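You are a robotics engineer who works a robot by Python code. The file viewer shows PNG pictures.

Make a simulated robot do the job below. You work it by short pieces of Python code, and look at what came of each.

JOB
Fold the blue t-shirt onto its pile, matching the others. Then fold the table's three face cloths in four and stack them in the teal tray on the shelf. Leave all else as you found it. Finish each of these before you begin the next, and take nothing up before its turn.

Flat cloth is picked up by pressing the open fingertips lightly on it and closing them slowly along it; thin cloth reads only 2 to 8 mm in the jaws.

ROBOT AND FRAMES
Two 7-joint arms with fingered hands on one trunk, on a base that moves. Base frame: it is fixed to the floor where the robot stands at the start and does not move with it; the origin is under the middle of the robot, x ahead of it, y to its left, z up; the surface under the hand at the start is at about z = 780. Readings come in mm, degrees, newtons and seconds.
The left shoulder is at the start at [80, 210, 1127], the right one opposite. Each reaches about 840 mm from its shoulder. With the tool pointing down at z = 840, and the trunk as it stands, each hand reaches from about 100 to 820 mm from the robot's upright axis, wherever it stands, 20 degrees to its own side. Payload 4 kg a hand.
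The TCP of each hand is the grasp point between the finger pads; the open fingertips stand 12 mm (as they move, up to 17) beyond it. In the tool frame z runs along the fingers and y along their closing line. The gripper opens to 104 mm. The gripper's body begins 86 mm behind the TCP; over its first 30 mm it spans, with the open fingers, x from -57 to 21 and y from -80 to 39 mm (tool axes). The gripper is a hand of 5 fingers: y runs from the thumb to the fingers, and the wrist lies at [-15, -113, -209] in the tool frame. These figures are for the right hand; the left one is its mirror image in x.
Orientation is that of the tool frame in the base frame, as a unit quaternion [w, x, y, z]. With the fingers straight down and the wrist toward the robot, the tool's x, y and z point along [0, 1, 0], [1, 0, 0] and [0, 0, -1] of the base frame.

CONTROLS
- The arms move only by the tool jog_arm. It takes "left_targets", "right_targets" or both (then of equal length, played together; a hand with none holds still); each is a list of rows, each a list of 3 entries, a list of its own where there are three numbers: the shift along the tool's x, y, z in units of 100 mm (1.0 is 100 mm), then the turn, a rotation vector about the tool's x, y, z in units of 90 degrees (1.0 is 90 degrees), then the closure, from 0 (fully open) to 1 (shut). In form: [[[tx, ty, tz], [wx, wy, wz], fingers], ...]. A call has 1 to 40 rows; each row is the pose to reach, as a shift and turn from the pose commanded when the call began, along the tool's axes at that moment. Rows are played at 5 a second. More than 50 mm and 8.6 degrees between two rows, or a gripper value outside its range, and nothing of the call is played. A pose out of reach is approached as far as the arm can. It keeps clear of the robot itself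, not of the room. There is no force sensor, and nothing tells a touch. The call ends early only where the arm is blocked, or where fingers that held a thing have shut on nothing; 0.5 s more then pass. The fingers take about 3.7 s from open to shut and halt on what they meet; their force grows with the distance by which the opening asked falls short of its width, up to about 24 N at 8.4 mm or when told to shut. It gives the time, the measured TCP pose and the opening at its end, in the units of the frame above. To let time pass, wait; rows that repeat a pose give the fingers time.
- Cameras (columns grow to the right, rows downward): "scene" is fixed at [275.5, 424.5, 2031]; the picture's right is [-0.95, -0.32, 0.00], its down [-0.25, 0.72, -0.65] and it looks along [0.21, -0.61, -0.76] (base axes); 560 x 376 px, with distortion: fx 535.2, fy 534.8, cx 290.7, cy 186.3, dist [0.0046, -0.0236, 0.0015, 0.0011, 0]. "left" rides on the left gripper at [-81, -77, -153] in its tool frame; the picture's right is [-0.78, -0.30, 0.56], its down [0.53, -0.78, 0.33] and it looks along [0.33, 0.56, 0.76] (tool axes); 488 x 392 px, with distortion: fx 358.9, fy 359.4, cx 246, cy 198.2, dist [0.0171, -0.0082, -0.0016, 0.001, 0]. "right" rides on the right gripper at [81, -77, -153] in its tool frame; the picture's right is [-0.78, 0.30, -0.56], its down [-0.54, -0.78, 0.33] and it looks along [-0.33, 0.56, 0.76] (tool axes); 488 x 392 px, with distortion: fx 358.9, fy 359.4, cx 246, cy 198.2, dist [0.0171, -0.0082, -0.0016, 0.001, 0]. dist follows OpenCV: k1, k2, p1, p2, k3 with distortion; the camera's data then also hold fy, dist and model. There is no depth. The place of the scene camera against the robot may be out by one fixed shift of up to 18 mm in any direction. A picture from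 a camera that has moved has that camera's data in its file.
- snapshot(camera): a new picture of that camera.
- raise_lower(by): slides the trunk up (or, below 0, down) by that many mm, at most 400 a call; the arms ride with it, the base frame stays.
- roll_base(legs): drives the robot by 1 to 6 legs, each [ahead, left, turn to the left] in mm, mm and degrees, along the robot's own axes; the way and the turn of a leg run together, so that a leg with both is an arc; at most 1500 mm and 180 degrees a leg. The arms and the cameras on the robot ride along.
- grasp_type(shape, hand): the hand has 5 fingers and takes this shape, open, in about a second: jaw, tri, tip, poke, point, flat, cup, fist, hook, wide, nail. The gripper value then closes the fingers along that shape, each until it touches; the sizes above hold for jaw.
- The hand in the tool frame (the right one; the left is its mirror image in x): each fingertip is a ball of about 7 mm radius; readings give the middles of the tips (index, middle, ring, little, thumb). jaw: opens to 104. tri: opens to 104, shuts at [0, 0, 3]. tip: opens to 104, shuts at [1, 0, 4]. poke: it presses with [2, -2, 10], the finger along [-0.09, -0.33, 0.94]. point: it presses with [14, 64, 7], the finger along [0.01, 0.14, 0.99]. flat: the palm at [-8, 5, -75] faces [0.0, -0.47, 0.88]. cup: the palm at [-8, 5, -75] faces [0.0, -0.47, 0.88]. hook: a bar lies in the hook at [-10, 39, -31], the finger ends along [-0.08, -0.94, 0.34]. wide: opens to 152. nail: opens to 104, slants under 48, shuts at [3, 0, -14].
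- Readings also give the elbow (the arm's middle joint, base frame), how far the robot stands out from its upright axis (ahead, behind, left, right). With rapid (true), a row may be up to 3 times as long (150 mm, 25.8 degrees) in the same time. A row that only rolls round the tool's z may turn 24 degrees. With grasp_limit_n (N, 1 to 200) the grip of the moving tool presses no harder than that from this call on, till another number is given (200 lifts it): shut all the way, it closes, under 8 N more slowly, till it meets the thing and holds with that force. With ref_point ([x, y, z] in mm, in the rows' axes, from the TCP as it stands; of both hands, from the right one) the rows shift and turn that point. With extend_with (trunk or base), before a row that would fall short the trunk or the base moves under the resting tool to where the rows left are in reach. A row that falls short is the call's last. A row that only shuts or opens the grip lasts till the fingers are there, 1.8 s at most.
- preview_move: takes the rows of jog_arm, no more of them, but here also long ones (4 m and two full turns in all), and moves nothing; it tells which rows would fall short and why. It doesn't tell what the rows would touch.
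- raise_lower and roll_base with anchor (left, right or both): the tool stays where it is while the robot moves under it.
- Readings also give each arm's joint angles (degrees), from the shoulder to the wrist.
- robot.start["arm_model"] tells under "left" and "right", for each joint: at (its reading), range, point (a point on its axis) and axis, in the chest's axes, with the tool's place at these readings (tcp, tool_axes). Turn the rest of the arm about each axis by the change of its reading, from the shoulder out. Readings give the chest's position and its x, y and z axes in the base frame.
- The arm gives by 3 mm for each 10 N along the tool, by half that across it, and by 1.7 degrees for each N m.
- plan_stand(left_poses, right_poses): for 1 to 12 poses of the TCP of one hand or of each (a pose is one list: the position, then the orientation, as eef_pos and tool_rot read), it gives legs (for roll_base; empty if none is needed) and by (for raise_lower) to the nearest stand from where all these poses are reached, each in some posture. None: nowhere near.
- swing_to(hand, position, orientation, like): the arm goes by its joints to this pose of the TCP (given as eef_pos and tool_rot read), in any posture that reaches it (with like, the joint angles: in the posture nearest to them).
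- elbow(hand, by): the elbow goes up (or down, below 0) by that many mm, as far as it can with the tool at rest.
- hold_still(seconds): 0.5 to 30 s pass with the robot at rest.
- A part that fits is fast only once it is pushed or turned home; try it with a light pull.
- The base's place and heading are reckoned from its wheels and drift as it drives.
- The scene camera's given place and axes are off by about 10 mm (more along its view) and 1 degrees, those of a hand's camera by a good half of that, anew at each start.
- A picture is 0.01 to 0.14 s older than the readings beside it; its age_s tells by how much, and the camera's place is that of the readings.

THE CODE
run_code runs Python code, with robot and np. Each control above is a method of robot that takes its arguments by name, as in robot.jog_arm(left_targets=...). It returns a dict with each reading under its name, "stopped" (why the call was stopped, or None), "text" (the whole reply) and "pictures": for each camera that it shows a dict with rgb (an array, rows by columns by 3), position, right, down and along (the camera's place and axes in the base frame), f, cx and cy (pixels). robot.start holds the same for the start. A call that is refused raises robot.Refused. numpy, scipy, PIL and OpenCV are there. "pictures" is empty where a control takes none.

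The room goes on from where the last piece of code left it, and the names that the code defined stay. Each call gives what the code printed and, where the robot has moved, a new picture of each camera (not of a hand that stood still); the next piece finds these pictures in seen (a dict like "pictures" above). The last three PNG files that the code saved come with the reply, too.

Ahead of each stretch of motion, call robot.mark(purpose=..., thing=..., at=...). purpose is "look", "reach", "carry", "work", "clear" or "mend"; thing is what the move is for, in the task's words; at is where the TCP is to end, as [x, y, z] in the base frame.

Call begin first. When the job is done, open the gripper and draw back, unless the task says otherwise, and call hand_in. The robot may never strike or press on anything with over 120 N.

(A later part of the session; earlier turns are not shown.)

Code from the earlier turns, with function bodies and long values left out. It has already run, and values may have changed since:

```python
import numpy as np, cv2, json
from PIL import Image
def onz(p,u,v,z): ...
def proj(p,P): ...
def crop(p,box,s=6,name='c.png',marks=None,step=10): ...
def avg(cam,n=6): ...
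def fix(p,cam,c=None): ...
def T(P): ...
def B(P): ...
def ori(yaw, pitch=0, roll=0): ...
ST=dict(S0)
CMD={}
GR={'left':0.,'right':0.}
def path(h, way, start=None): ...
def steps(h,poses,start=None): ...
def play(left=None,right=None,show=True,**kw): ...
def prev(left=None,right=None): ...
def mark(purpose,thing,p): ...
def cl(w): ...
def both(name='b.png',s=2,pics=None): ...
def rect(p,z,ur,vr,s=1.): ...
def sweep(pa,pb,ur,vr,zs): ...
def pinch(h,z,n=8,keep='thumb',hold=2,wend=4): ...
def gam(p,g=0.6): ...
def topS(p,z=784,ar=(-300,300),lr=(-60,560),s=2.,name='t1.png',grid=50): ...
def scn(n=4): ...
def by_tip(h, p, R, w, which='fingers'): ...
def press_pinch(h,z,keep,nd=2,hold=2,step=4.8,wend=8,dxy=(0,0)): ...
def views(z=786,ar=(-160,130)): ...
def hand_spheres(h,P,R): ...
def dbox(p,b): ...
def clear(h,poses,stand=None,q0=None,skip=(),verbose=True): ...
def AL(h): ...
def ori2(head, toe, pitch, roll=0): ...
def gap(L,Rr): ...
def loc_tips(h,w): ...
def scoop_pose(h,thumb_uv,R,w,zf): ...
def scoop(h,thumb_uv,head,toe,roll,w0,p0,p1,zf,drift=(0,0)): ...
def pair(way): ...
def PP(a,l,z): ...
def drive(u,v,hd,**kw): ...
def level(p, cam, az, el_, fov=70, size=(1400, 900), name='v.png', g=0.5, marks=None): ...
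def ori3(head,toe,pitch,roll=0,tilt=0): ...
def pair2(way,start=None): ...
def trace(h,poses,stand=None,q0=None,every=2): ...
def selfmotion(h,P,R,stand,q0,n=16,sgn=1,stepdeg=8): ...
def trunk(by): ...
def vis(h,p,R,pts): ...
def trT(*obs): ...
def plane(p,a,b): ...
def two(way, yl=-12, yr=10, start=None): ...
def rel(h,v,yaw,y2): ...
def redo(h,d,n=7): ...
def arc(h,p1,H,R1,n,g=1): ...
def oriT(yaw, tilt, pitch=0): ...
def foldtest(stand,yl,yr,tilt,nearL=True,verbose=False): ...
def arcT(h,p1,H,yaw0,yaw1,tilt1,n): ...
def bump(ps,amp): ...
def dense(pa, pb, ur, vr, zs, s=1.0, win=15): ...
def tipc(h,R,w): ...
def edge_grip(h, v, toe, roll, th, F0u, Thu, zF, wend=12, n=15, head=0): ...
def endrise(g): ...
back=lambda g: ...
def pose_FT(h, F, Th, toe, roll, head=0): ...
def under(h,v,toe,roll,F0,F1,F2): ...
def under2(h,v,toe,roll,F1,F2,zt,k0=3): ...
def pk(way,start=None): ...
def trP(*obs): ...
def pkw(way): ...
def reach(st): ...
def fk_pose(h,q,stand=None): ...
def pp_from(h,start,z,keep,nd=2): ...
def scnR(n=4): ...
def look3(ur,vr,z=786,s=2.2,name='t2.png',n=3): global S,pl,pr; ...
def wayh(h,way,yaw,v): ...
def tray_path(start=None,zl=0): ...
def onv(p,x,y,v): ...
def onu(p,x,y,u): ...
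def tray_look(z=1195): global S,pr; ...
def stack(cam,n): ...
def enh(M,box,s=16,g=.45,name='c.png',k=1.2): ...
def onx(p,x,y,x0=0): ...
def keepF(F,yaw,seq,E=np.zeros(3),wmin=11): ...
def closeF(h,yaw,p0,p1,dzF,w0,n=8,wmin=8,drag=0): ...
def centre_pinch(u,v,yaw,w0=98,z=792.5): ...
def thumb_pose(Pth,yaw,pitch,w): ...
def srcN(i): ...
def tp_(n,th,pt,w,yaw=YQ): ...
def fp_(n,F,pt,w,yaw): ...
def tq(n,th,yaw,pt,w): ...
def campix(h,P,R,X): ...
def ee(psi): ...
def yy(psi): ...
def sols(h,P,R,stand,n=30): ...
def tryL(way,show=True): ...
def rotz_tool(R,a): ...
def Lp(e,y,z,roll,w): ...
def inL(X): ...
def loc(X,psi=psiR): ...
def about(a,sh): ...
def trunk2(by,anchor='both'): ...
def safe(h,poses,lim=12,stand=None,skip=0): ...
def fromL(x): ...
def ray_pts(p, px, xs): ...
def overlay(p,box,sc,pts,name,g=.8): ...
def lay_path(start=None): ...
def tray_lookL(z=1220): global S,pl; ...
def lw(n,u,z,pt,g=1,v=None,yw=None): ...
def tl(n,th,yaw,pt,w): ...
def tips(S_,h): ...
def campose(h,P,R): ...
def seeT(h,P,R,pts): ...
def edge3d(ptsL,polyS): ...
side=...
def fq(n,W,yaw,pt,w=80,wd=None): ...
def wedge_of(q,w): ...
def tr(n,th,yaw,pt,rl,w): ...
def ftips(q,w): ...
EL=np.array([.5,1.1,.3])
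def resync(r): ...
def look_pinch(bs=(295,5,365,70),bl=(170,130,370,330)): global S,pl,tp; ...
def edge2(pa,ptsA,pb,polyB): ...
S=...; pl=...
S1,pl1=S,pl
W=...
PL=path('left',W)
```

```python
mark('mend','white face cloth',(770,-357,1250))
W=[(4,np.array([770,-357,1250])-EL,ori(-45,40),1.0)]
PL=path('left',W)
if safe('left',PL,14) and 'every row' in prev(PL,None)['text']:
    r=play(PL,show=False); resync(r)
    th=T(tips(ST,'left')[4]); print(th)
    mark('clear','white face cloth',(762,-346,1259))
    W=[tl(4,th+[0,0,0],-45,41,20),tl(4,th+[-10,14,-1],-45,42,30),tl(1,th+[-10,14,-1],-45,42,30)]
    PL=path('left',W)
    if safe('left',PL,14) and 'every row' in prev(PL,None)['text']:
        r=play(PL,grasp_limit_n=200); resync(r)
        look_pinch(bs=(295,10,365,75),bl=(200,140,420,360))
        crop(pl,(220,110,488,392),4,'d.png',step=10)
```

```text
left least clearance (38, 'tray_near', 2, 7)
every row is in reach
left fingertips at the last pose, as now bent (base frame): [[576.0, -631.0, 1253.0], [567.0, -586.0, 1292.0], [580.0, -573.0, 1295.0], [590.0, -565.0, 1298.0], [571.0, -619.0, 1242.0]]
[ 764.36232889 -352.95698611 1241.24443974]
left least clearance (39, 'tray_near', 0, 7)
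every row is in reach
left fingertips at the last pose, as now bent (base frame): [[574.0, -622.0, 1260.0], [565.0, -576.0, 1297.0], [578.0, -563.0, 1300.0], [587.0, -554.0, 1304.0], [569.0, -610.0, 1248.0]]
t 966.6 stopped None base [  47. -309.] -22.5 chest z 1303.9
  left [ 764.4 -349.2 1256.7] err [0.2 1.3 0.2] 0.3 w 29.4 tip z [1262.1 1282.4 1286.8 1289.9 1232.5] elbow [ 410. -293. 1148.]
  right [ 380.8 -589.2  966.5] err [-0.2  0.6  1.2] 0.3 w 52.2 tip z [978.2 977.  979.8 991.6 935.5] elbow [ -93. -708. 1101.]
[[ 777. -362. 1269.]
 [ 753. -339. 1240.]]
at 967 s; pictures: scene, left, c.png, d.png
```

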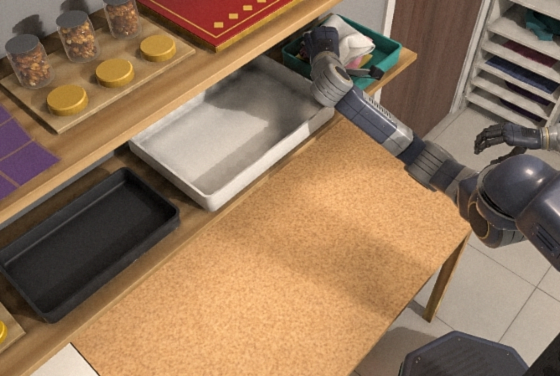

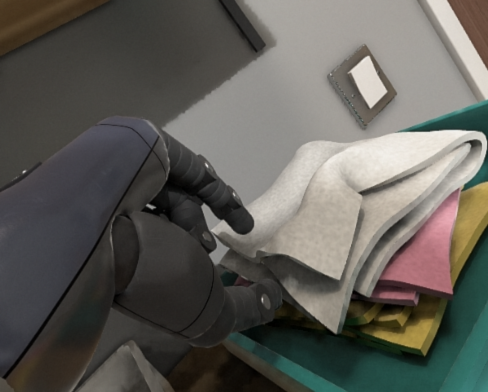

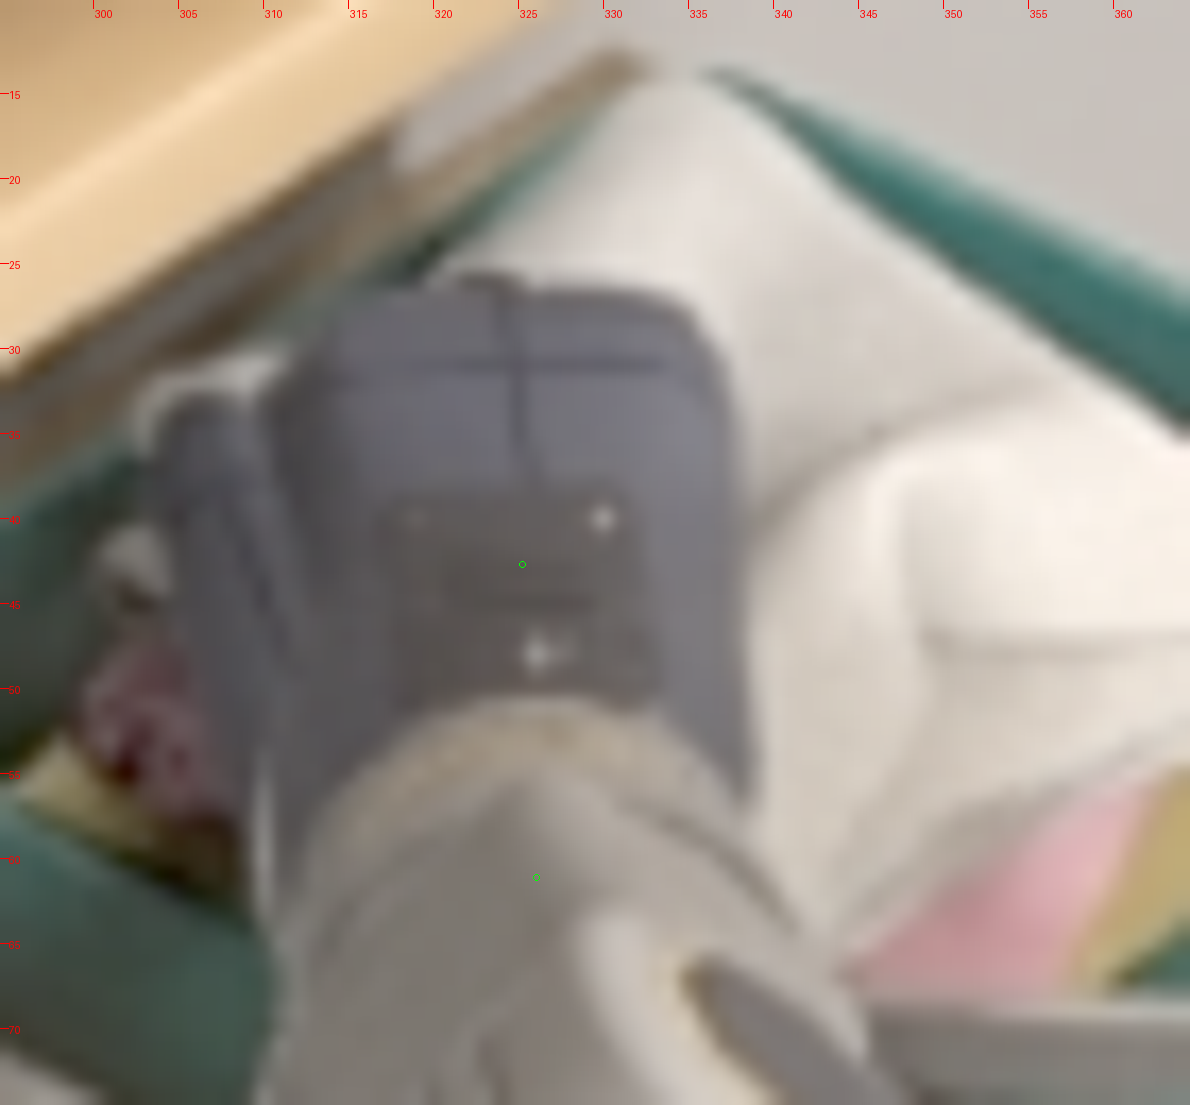

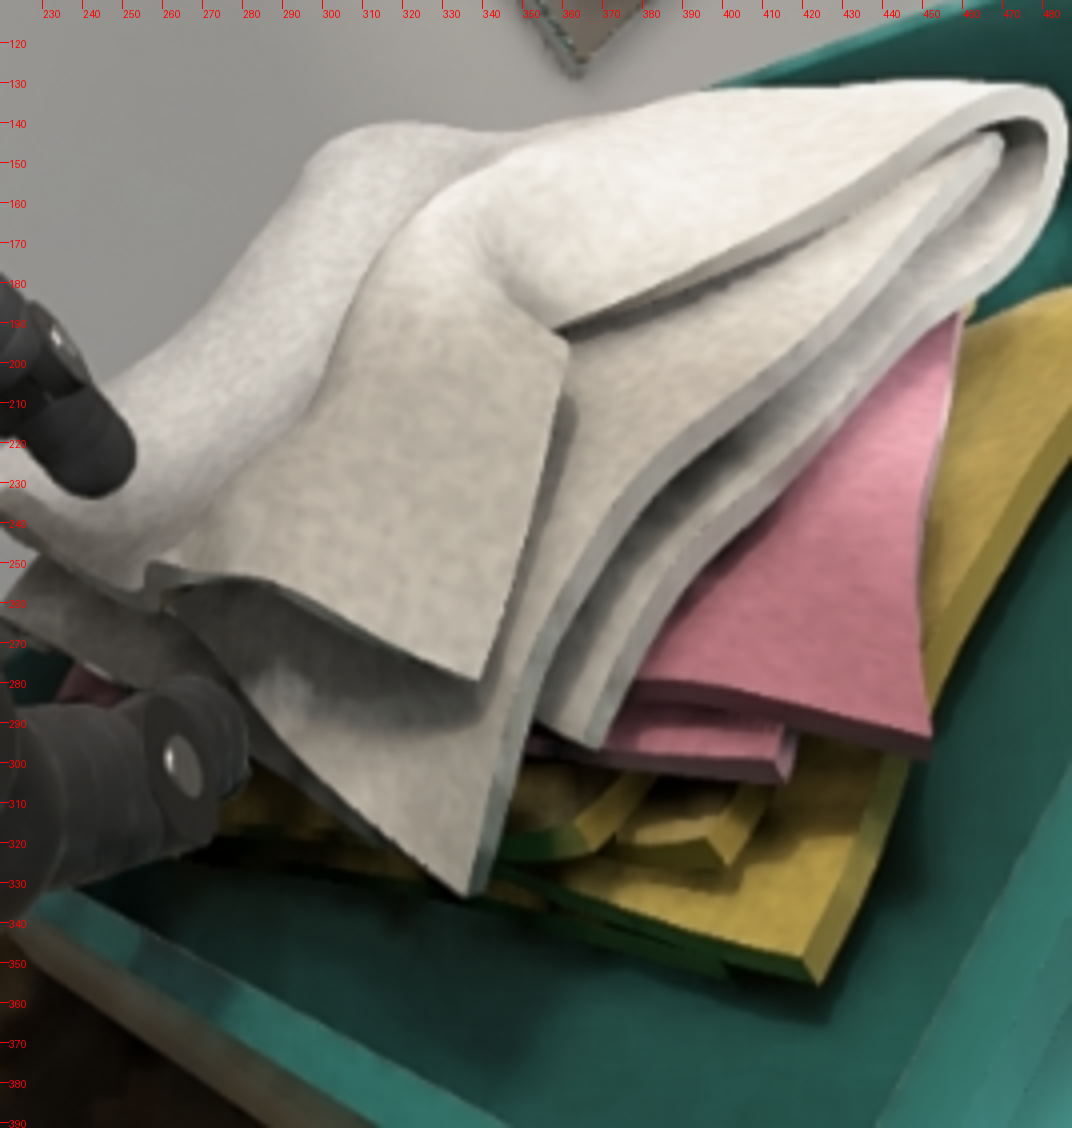

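```python
plB=pl
mark('clear','white face cloth',(645,-388,1312))
W=[(3,np.array([748,-342,1276])-EL,ori(-42,41),cl(38)),
   (6,np.array([690,-360,1304])-EL,ori(-20,37),cl(62)),
   (6,np.array([645,-388,1312])-EL,ori(0,33),cl(85))]
PL=path('left',W)
print(steps('left',PL))
if safe('left',PL,14) and 'every row' in prev(PL,None)['text']:
    r=play(PL); resync(r)
    S=scnR(24); pl=fix(avg('left',16),'left')
    crop(gam(S,.55),(290,5,380,85),14,'c.png',step=5)
    crop(pl,(220,100,488,340),4,'d.png',step=10)
```

```text
(np.float64(12.3), np.float64(3.7))
left least clearance (40, 'tray_near', 0, 7)
every row is in reach
left fingertips at the last pose, as now bent (base frame): [[466.0, -613.0, 1320.0], [424.0, -586.0, 1349.0], [423.0, -568.0, 1355.0], [423.0, -556.0, 1359.0], [431.0, -598.0, 1297.0]]
t 969.9 stopped None base [  47. -309.] -22.5 chest z 1303.8
  left [ 644.4 -388.7 1312. ] err [-0.1  0.4  0.3] 0.4 w 84.9 tip z [1329.  1342.6 1348.1 1351.9 1275.3] elbow [ 321. -372. 1147.]
  right [ 380.7 -589.7  966.4] err [-0.4  0.1  1.1] 0.3 w 52.2 tip z [978.1 976.9 979.7 991.5 935.4] elbow [ -93. -708. 1101.]
at 970 s; pictures: scene, left, c.png, d.png
```

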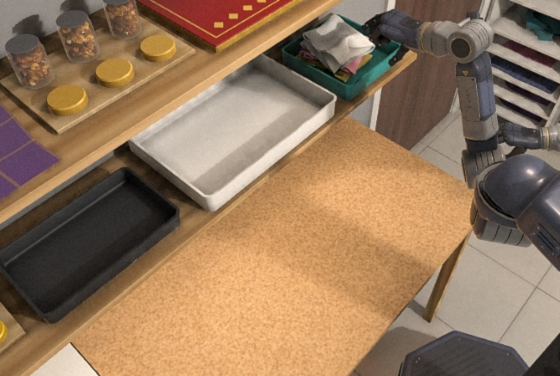

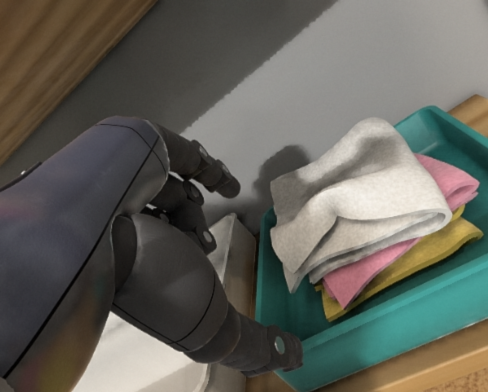

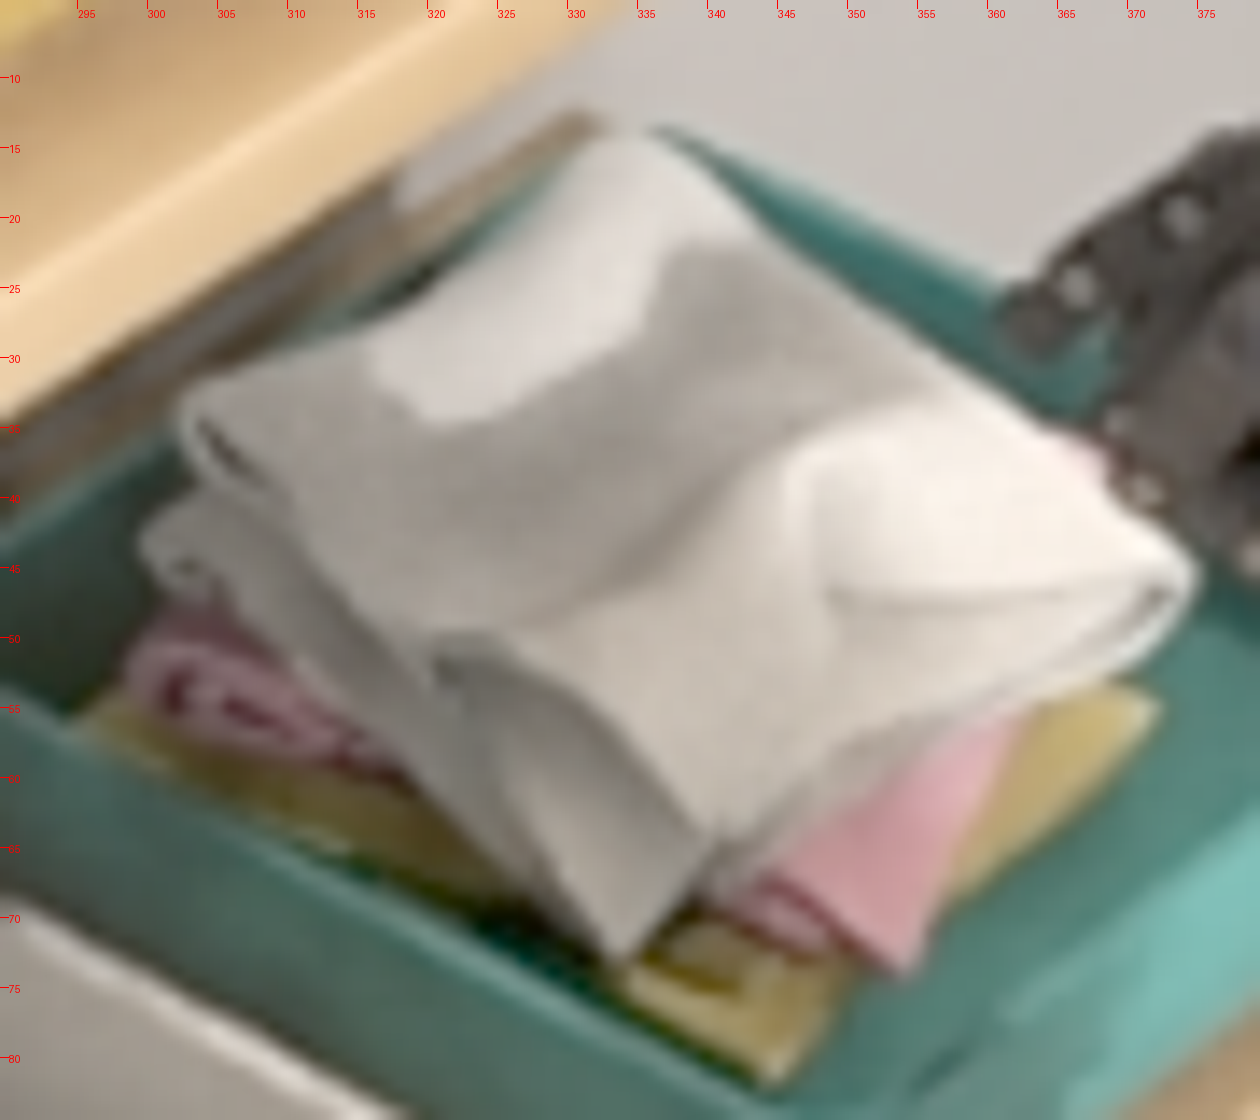

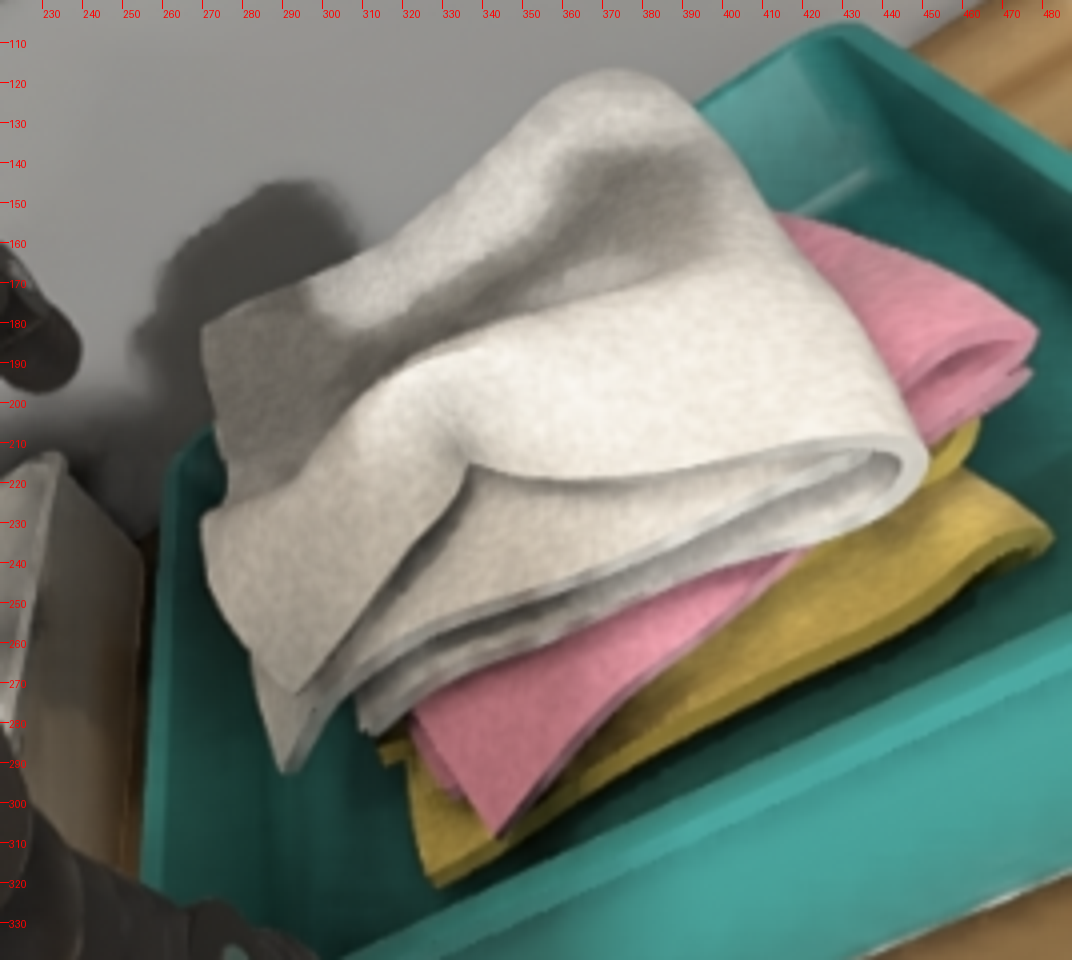

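```python
C={'P1':trT((S,340.5,65),(pl,294,272),(plB,339,279.5)),'P2':trT((S,334,73),(pl,291,292),(plB,337,332)),'P4':trT((S,341,68),(pl,310.5,282),(plB,367,296)),
'FL':trT((S,303,34),(pl,270.5,182)),'NR':trT((S,374.5,46),(pl,449,217)),'FR':trT((S,335,15),(pl,372,119))}
for k,v in C.items(): print(k,v)
import itertools
for a,b in itertools.combinations(['P1','P2','P4'],2): print(a,b,np.linalg.norm(C[a][0]-C[b][0]).round(0))
s0=robot.start['pictures']['scene']['rgb']; s1=avg('scene',6)['rgb']
I=Image.new('RGB',(1120,1504)); I.paste(Image.fromarray(s0).resize((1120,752),Image.BICUBIC),(0,0)); I.paste(Image.fromarray(s1).resize((1120,752),Image.BICUBIC),(0,752)); I.save('c.png')
```

```text
P1 (array([ 728.2, -363.8, 1228.4]), array([1.8, 1.1, 0.7]))
P2 (array([ 733.1, -347.4, 1209.5]), array([0.6, 0.3, 0.8]))
P4 (array([ 728.7, -369.8, 1212.4]), array([1.2, 0.5, 1.2]))
FL (array([ 850.1, -363.9, 1261.2]), array([0.8, 0.8]))
NR (array([ 713.7, -486.5, 1219.6]), array([2.7, 2.7]))
FR (array([ 846.2, -486.1, 1257.1]), array([0.1, 0.1]))
P1 P2 25.0
P1 P4 17.0
P2 P4 23.0
at 970 s; pictures: c.png
```

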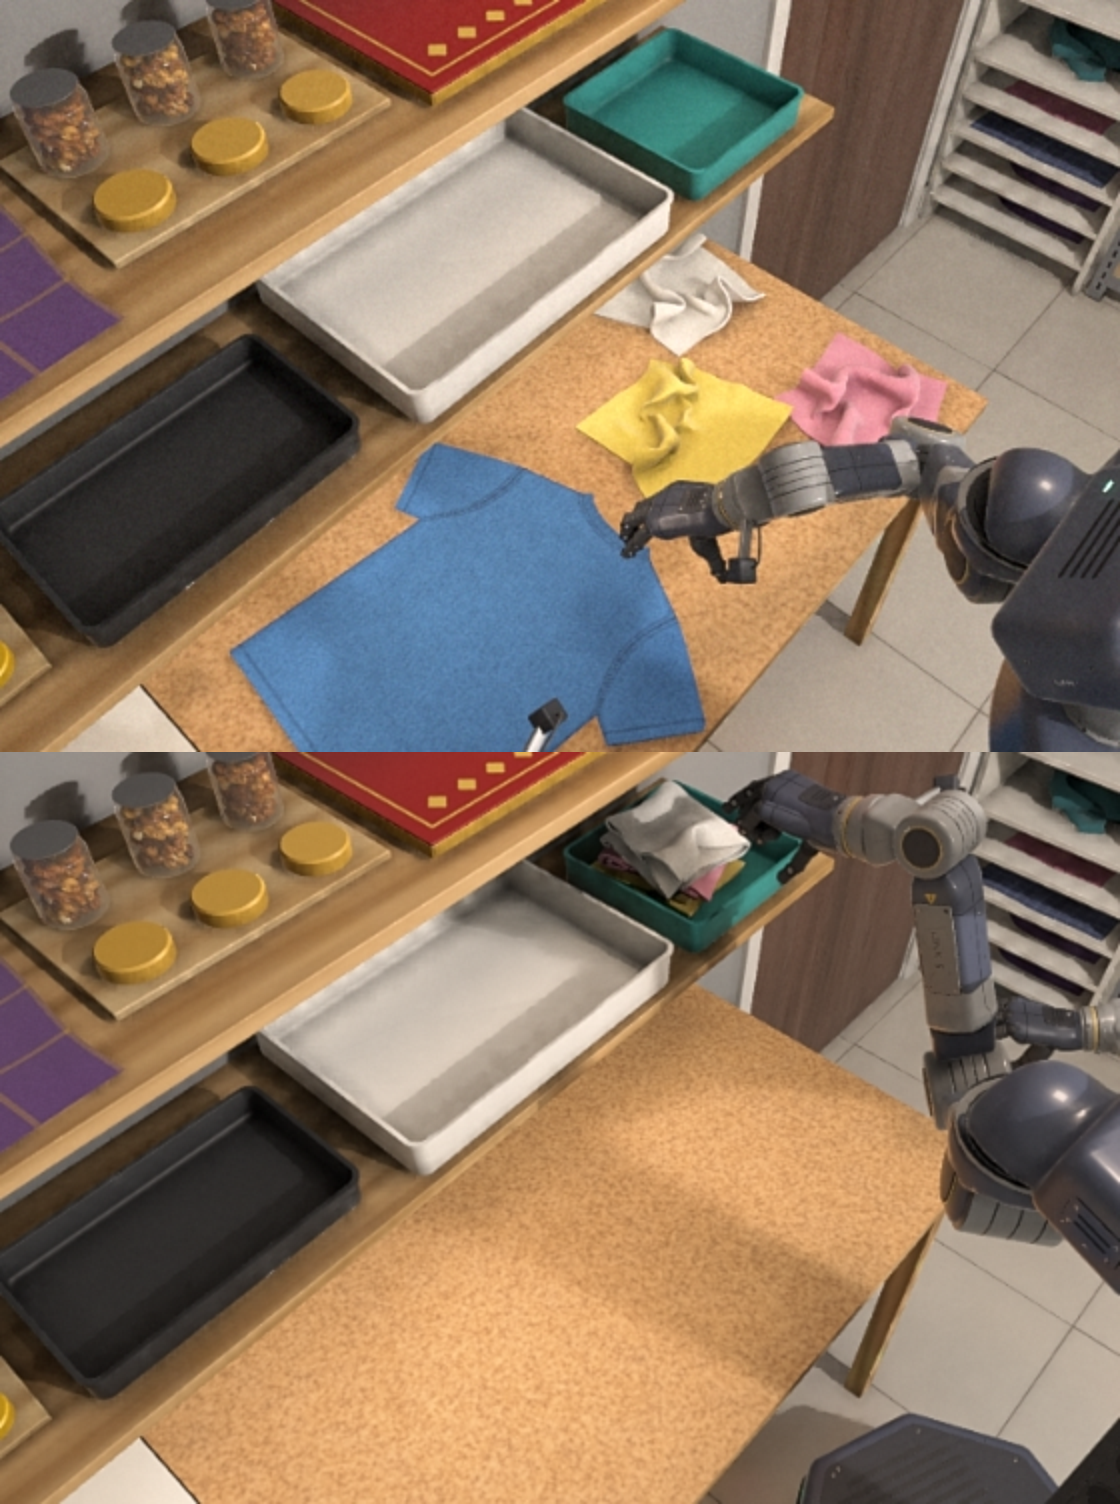

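```python
mark('clear','white face cloth',(480,-345,1140))
W=[(4,np.array([565,-372,1298]),ori(-5,36),0.0),
   (8,np.array([480,-345,1140]),ori(-15,42),0.0)]
PL=path('left',W)
PR=[(CMD['right'][0],CMD['right'][1],float(g)) for g in np.linspace(GR['right'],0,len(PL))]
print(steps('left',PL))
if safe('left',PL,14) and safe('right',PR,14) and 'every row' in prev(PL,None)['text']:
    r=play(PL,PR)
    S2=scnR(24)
    side(S,S2,box=(280,5,410,100),sc=7)
```

```text
(np.float64(31.3), np.float64(1.5))
left least clearance (52, 'upper', 0, 4)
right least clearance (175, 'table', 0, 7)
every row is in reach
left fingertips at the last pose, as now bent (base frame): [[343.0, -526.0, 1170.0], [290.0, -474.0, 1172.0], [293.0, -456.0, 1177.0], [296.0, -443.0, 1180.0], [284.0, -480.0, 1104.0]]
t 973.4 stopped None base [  47. -309.] -22.5 chest z 1304.1
  left [ 479.7 -343.8 1139.9] err [-0.3  1.2 -0.1] 0.4 w 99.5 tip z [1167.8 1165.8 1170.1 1173.  1091.9] elbow [ 182.  -68. 1014.]
  right [ 381.8 -588.8  966.7] err [0.8 1.  1.4] 0.3 w 98.8 tip z [ 993.6  993.5  996.2 1010.9  922.5] elbow [ -91. -710. 1101.]
at 973 s; pictures: scene, right, left, c.png
```

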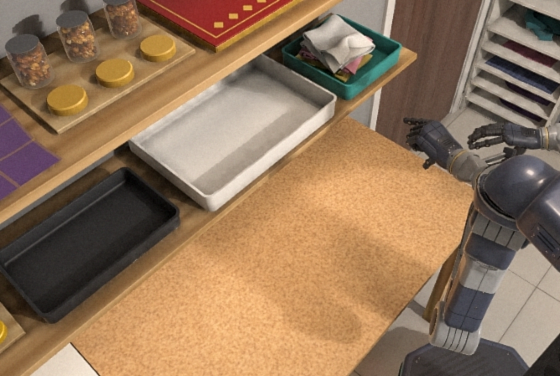

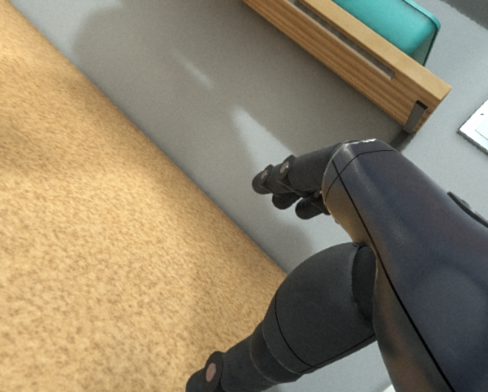

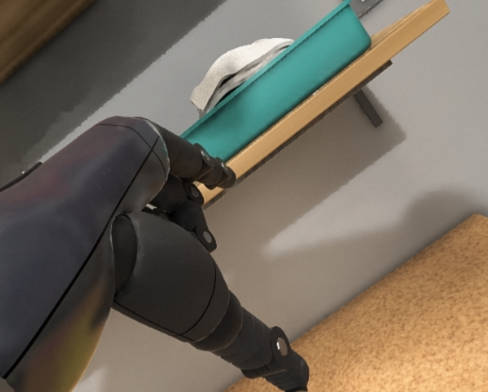

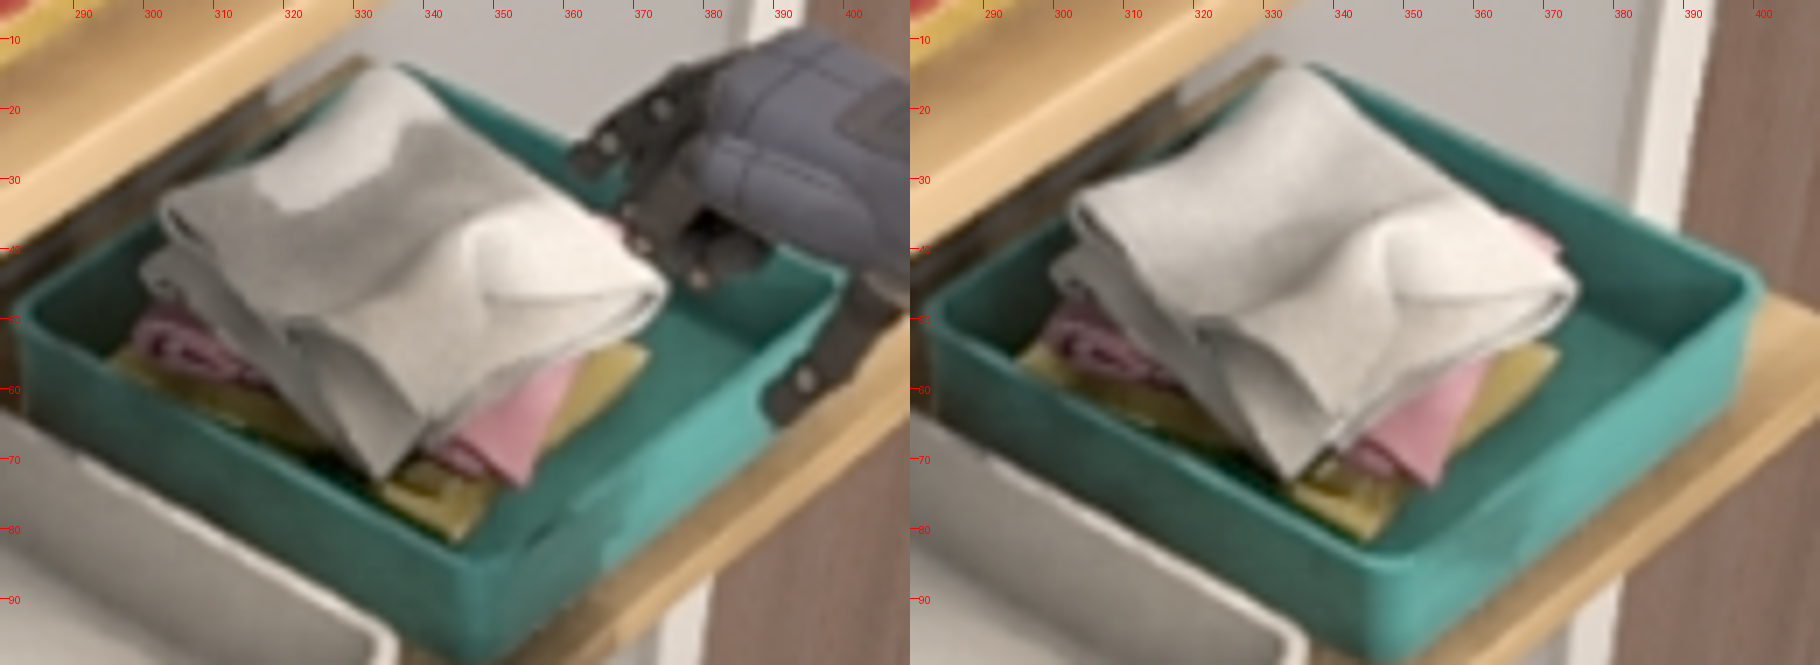

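Request:
hand_in()

```text
Handed in.
```

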